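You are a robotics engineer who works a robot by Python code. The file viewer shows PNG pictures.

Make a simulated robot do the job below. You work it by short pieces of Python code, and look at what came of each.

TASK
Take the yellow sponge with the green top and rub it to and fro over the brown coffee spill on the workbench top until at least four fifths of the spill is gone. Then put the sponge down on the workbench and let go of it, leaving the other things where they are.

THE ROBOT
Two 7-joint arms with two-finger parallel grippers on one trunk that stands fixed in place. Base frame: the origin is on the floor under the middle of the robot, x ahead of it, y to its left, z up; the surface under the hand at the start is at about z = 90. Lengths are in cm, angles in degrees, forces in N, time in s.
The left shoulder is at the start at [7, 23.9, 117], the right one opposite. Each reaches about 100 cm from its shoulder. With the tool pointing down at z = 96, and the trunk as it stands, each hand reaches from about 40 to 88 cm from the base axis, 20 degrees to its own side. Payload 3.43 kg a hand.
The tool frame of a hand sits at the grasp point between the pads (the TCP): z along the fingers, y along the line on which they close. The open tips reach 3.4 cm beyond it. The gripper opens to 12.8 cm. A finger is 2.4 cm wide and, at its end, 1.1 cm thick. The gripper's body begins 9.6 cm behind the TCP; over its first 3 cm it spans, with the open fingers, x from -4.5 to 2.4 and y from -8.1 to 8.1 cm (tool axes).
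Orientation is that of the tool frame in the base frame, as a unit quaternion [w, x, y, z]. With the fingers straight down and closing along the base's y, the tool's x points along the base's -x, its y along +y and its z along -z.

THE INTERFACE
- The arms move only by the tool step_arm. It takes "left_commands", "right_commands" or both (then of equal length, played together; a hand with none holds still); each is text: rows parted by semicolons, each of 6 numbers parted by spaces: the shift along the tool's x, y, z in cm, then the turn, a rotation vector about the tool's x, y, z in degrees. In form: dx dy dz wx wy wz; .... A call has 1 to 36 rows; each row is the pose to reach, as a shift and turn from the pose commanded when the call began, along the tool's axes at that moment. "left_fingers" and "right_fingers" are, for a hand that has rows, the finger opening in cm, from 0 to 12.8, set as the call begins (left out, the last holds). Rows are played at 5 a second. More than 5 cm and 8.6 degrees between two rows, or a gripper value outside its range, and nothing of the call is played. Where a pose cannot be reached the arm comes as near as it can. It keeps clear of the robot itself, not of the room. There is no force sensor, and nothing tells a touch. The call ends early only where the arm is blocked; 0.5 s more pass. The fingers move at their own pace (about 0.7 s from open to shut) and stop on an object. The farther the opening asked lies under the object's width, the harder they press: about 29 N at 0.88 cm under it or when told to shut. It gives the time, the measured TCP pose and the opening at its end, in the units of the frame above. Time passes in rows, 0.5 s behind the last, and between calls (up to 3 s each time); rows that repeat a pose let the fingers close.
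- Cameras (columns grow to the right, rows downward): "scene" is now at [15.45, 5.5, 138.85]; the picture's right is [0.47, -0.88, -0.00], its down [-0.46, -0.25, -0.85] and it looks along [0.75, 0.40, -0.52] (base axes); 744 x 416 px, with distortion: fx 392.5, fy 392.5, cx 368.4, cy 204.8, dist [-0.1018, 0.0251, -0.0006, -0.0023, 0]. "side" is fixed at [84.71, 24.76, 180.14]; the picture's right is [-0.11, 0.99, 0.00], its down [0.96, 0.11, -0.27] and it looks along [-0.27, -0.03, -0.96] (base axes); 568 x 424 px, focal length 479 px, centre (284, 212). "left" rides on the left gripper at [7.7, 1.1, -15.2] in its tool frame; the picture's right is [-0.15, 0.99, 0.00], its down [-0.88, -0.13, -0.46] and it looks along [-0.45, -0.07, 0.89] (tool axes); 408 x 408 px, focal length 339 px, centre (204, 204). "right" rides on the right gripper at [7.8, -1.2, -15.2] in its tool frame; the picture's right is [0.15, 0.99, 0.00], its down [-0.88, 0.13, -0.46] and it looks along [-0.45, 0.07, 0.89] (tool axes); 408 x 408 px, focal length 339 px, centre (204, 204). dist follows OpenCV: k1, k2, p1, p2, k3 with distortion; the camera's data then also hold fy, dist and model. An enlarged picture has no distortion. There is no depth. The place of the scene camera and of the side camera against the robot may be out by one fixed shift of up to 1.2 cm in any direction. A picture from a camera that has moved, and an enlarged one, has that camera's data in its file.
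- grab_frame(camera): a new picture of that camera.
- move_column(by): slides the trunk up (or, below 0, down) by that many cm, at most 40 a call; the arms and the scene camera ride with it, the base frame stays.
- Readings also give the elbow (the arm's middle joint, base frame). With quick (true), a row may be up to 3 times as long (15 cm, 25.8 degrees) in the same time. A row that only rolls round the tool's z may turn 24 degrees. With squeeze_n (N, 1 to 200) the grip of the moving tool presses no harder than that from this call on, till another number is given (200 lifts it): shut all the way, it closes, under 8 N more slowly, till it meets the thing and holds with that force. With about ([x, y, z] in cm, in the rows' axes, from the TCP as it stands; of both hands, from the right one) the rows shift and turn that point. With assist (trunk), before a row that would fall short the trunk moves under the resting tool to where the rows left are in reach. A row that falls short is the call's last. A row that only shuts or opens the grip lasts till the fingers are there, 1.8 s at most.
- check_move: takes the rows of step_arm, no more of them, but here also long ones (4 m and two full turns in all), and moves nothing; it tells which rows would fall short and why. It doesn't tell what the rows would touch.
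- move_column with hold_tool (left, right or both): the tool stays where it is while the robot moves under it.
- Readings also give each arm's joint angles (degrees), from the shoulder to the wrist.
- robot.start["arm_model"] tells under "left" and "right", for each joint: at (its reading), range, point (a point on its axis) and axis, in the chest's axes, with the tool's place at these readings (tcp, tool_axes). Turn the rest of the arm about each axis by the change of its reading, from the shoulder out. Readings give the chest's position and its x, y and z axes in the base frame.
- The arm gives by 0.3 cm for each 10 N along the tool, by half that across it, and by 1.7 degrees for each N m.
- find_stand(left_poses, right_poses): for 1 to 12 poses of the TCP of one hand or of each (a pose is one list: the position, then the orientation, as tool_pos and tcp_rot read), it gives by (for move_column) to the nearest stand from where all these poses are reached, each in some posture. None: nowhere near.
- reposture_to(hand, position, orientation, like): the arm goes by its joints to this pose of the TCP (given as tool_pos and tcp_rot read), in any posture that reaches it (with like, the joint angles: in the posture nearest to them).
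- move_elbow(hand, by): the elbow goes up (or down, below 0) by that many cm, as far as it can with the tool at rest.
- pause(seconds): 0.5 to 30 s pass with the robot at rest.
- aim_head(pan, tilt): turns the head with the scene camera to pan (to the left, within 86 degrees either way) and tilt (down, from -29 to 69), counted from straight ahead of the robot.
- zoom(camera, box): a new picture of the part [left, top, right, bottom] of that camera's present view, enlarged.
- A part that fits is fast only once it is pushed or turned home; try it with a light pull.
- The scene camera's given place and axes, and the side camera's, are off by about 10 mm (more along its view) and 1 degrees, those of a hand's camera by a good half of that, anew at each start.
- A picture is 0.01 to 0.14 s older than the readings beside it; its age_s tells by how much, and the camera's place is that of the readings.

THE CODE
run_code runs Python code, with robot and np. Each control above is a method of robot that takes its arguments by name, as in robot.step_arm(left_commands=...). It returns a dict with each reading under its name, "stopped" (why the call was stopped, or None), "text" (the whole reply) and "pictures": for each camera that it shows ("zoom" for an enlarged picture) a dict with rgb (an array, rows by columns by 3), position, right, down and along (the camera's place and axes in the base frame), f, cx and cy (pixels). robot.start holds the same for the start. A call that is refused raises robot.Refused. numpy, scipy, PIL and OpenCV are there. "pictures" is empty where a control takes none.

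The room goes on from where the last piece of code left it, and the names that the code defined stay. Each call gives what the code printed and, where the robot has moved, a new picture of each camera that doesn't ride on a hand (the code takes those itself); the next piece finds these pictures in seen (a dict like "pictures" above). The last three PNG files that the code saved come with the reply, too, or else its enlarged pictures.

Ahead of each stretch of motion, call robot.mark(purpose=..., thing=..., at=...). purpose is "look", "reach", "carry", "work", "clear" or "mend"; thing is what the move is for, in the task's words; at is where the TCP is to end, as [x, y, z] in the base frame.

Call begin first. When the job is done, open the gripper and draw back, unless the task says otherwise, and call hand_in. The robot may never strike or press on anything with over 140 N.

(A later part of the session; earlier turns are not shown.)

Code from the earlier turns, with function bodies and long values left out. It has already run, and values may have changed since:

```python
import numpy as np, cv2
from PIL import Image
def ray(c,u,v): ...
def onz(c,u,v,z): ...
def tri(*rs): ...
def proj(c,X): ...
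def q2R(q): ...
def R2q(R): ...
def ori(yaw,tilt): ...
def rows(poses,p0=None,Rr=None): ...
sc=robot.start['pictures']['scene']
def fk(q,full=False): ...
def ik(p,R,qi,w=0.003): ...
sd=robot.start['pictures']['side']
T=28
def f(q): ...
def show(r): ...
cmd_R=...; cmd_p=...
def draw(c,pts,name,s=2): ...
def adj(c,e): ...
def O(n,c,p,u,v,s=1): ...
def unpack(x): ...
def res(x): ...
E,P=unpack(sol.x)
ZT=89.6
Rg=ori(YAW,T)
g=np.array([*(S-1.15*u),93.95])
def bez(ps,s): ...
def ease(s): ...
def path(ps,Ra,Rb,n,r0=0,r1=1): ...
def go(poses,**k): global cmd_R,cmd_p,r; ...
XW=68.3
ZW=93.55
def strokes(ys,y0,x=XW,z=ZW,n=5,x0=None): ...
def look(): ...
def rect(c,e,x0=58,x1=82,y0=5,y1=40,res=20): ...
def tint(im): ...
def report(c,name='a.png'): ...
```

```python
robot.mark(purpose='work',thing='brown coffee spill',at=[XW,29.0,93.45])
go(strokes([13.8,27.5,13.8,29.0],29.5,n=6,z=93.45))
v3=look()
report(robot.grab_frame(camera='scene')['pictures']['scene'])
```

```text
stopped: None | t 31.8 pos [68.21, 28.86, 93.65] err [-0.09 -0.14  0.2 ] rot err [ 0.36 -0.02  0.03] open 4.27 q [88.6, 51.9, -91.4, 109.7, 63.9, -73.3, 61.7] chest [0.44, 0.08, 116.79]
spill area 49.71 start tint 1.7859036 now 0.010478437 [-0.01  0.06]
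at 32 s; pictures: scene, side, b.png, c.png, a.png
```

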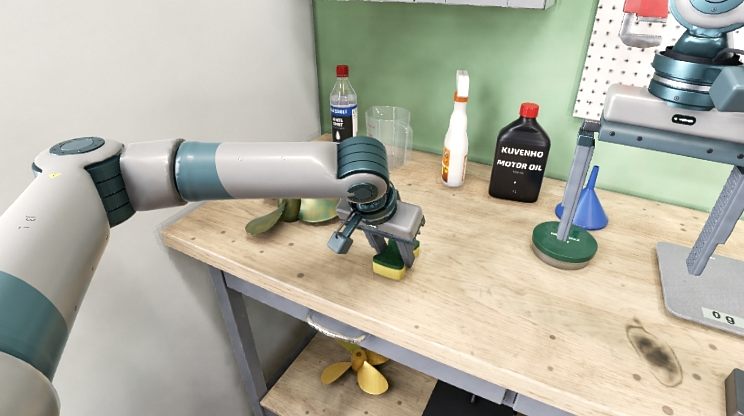

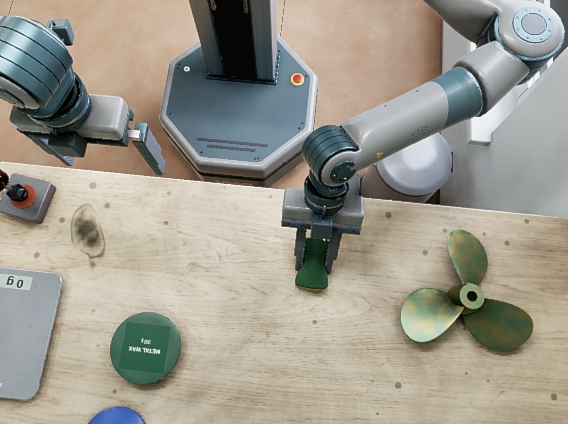

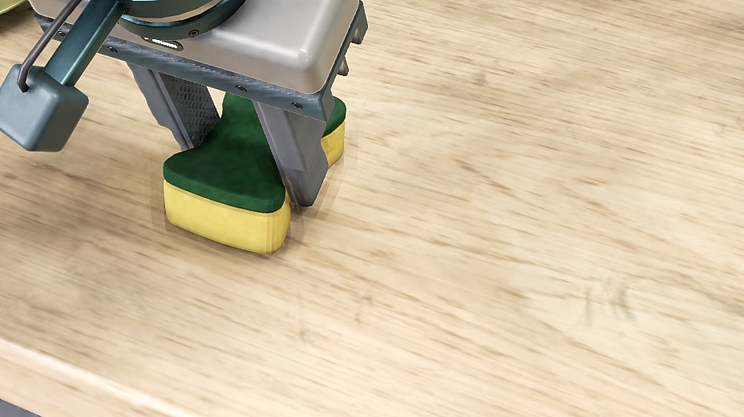

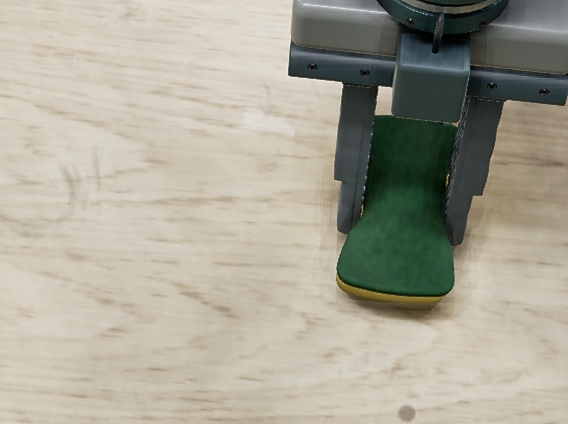

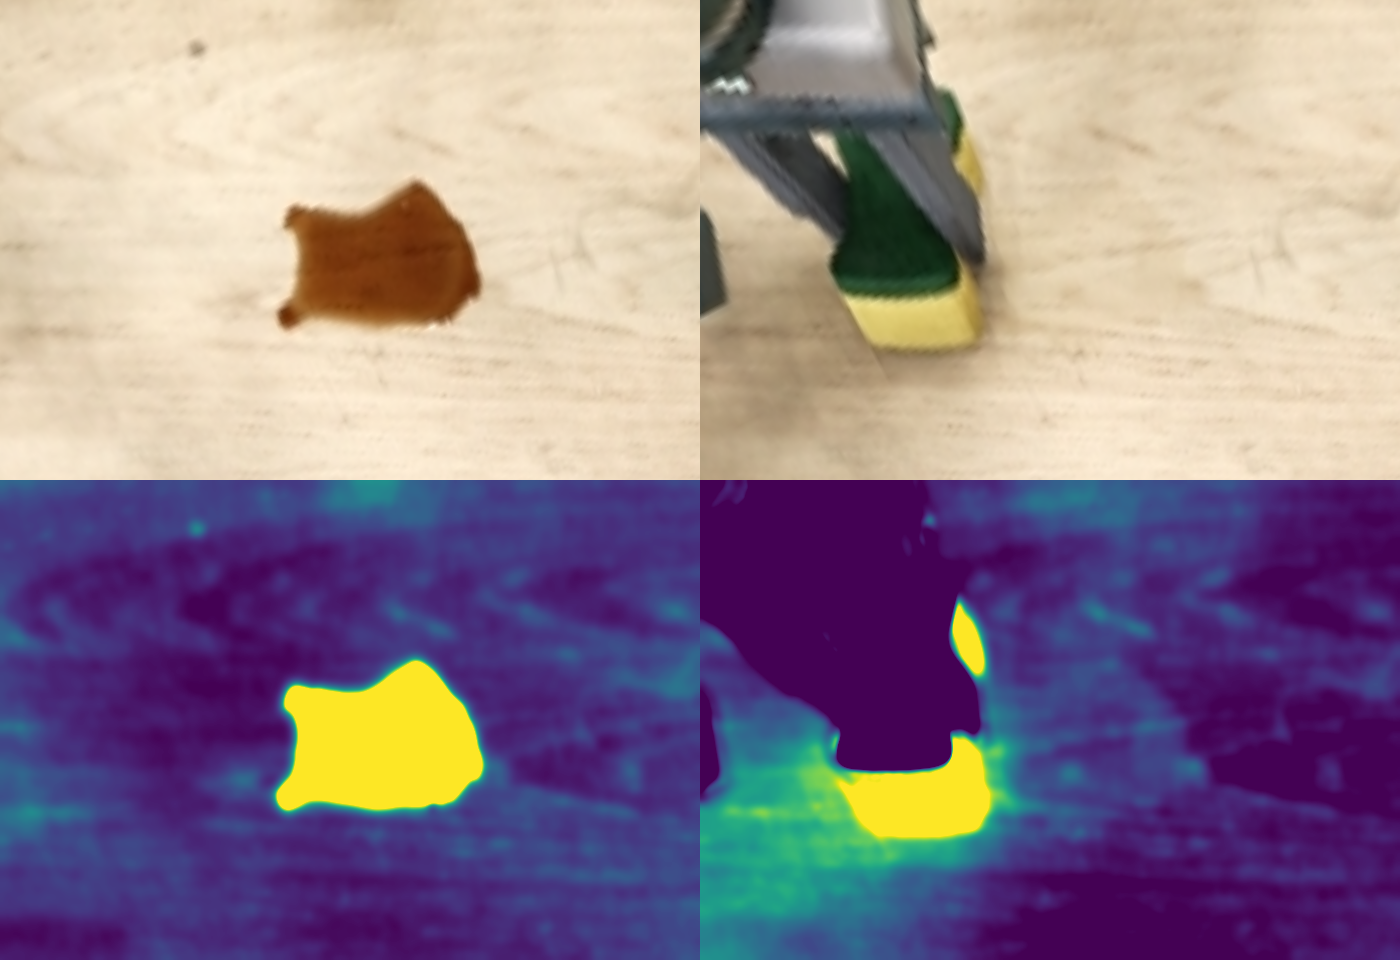

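```python
gd=g+[0,0,-0.05]
P3=path([cmd_p,cmd_p+[1,0,6],gd+[-1.5,0,6],gd],cmd_R,Rg,13,0.12,0.9)
ck=robot.check_move(left_commands=rows(P3));print(ck['text'])
if 'every row' in ck['text']:
    robot.mark(purpose='carry',thing='yellow sponge with the green top',at=[float(a) for a in gd])
    go(P3)
    report(robot.grab_frame(camera='scene')['pictures']['scene'])
    z=robot.zoom(camera='scene',box=[415,175,505,250])['pictures']['zoom']; Image.fromarray(z['rgb']).save('b.png')
```

```text
every row is in reach
stopped: None | t 34.7 pos [86.73, 21.64, 93.91] err [-0.1  -0.15  0.01] rot err [-0.4   0.21  0.03] open 4.27 q [89.1, 15.9, -91.1, 53.5, 62.5, -82.6, 79.1] chest [0.43, 0.08, 116.9]
spill area 49.71 start tint 1.7859036 now -0.055225857 [-0.07 -0.04]
at 35 s; pictures: scene, side, a.png, b.png
```

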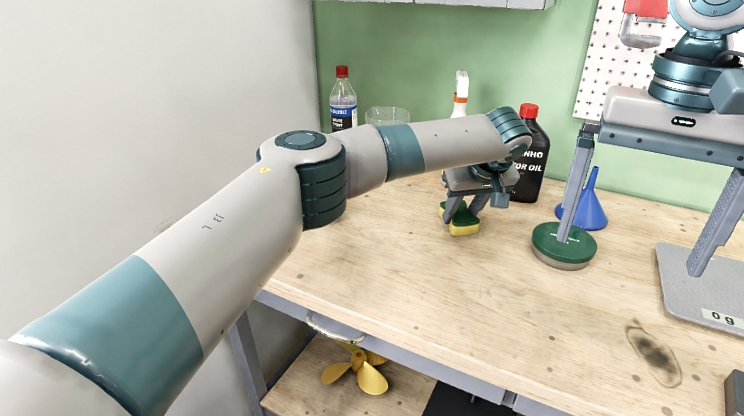

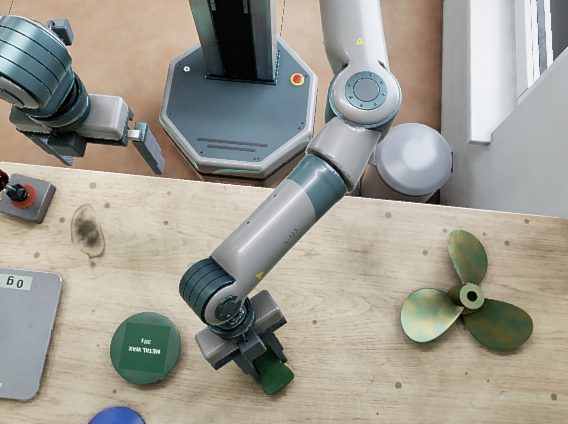

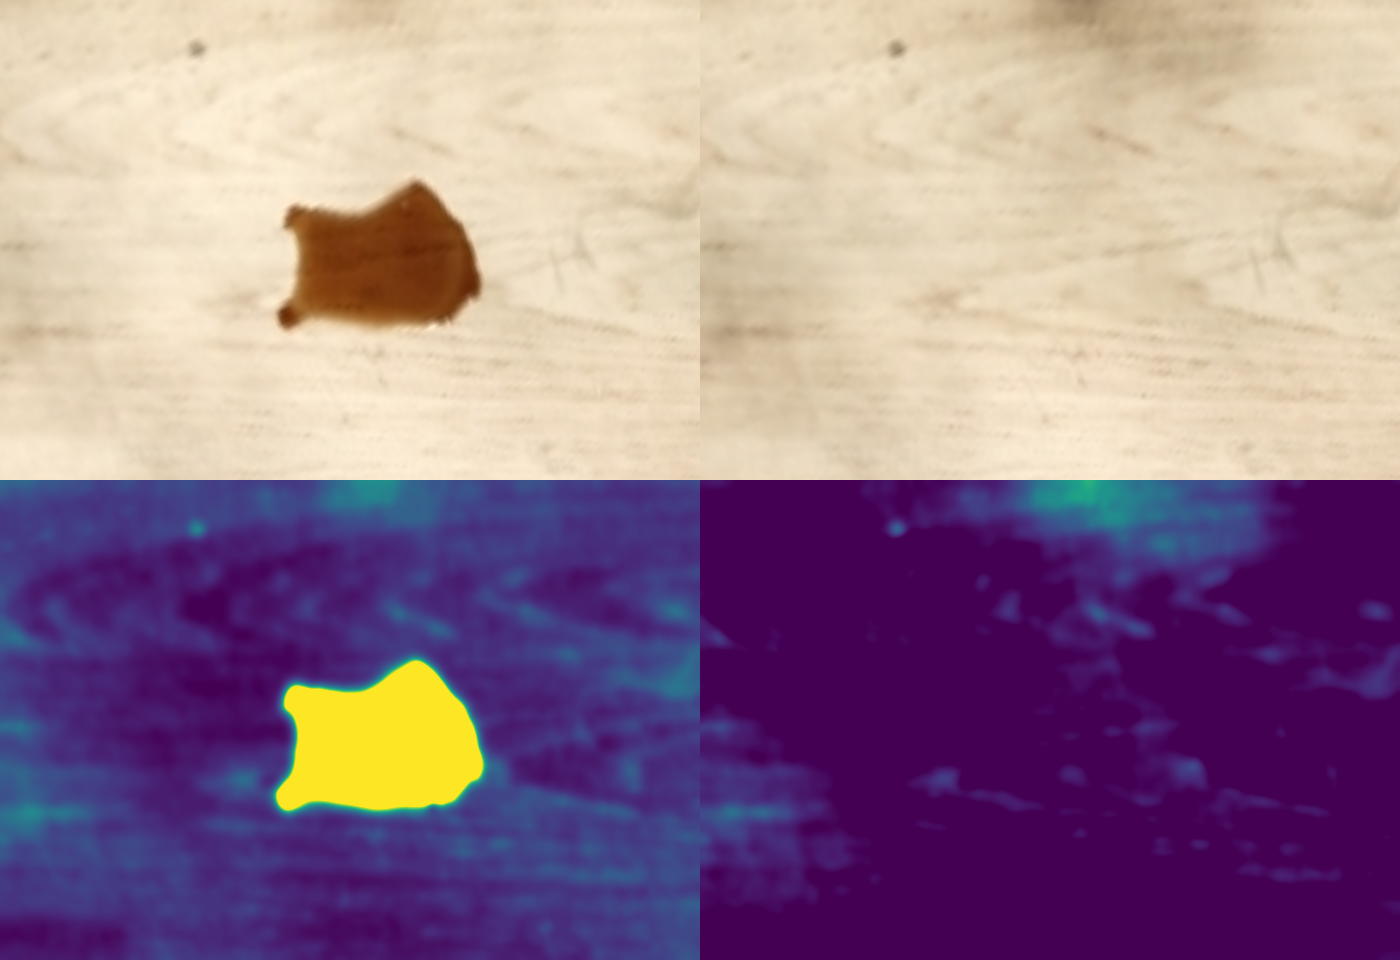

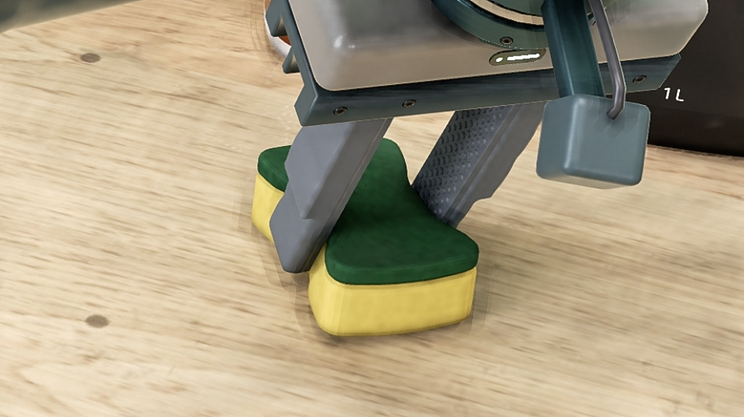

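```python
end=np.array([76,25,109.])
P4=[(cmd_p,cmd_R)]*3+path([cmd_p,cmd_p+[-3.2,-0.5,9],end],cmd_R,ori(25,T),10,0.3,1)
ck=robot.check_move(left_commands=rows(P4));print(ck['text'])
if 'every row' in ck['text']:
    robot.mark(purpose='clear',thing='yellow sponge with the green top',at=[float(a) for a in end])
    go(P4,left_fingers=11)
    fs=robot.grab_frame(camera='scene')['pictures']['scene']; fd=robot.grab_frame(camera='side')['pictures']['side']
    Image.fromarray(np.vstack([sc['rgb'],fs['rgb']])).save('a.png')
    Image.fromarray(np.hstack([sd['rgb'],fd['rgb']])).save('b.png')
    z=robot.zoom(camera='scene',box=[370,185,520,310])['pictures']['zoom']; Image.fromarray(z['rgb']).save('c.png')
```

```text
every row is in reach
stopped: None | t 38.2 pos [75.94, 25.09, 109.07] err [-0.06  0.09  0.07] rot err [ 0.11  0.05 -0.15] open 10.99 q [99.9, 34.3, -85.7, 88.2, 70.1, -94.0, 76.5] chest [0.58, 0.06, 117.08]
at 38 s; pictures: scene, side, a.png, b.png, c.png
```

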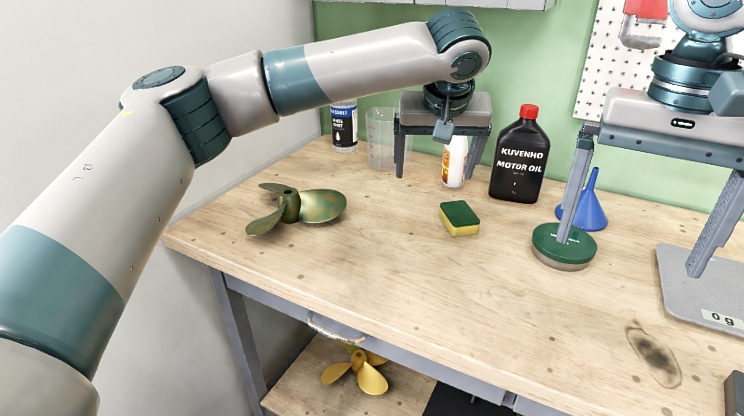

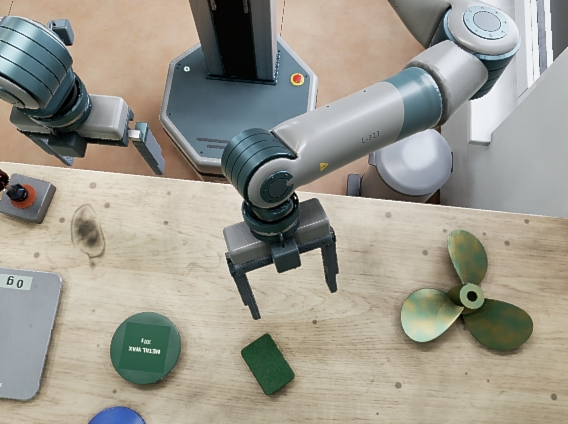

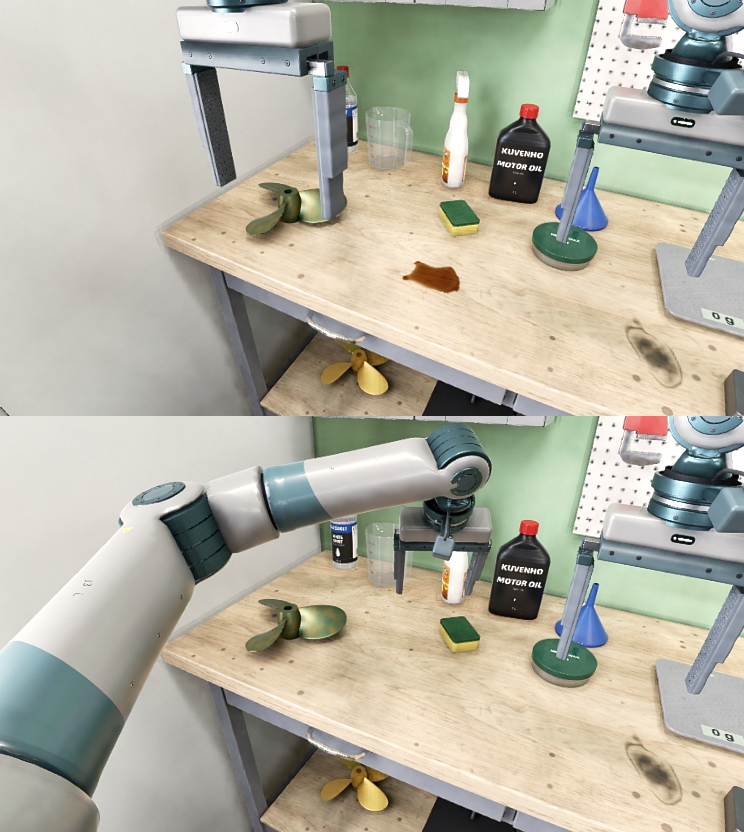

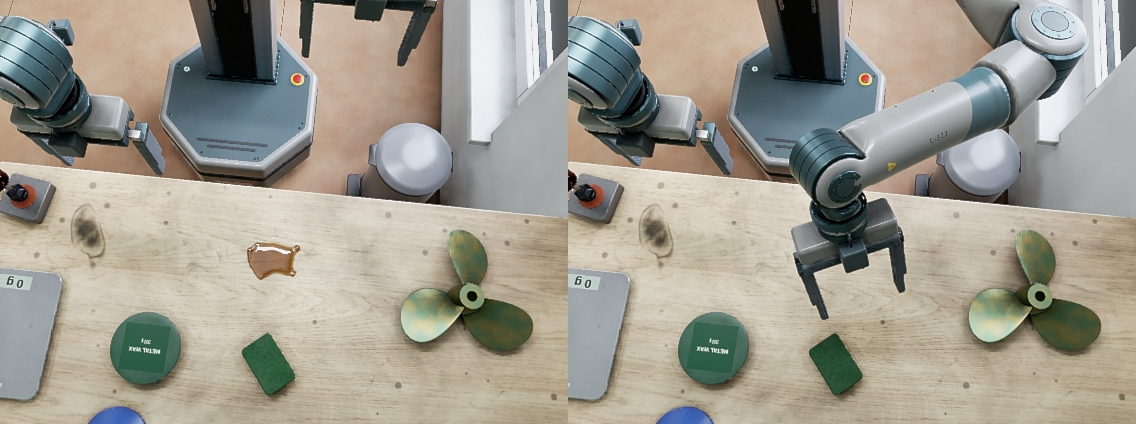

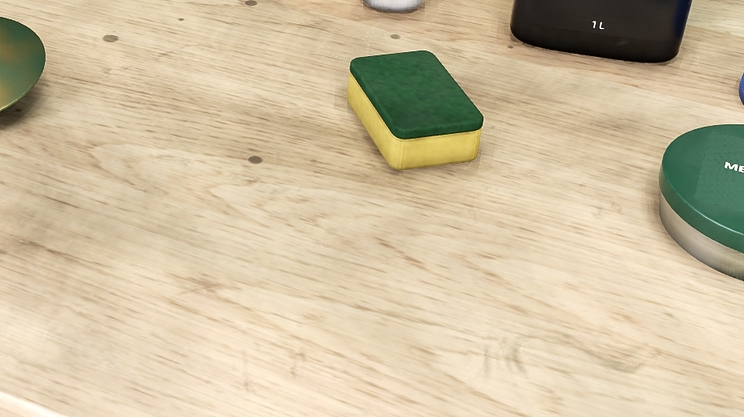

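Request:
hand_in()

```text
Handed in.
```

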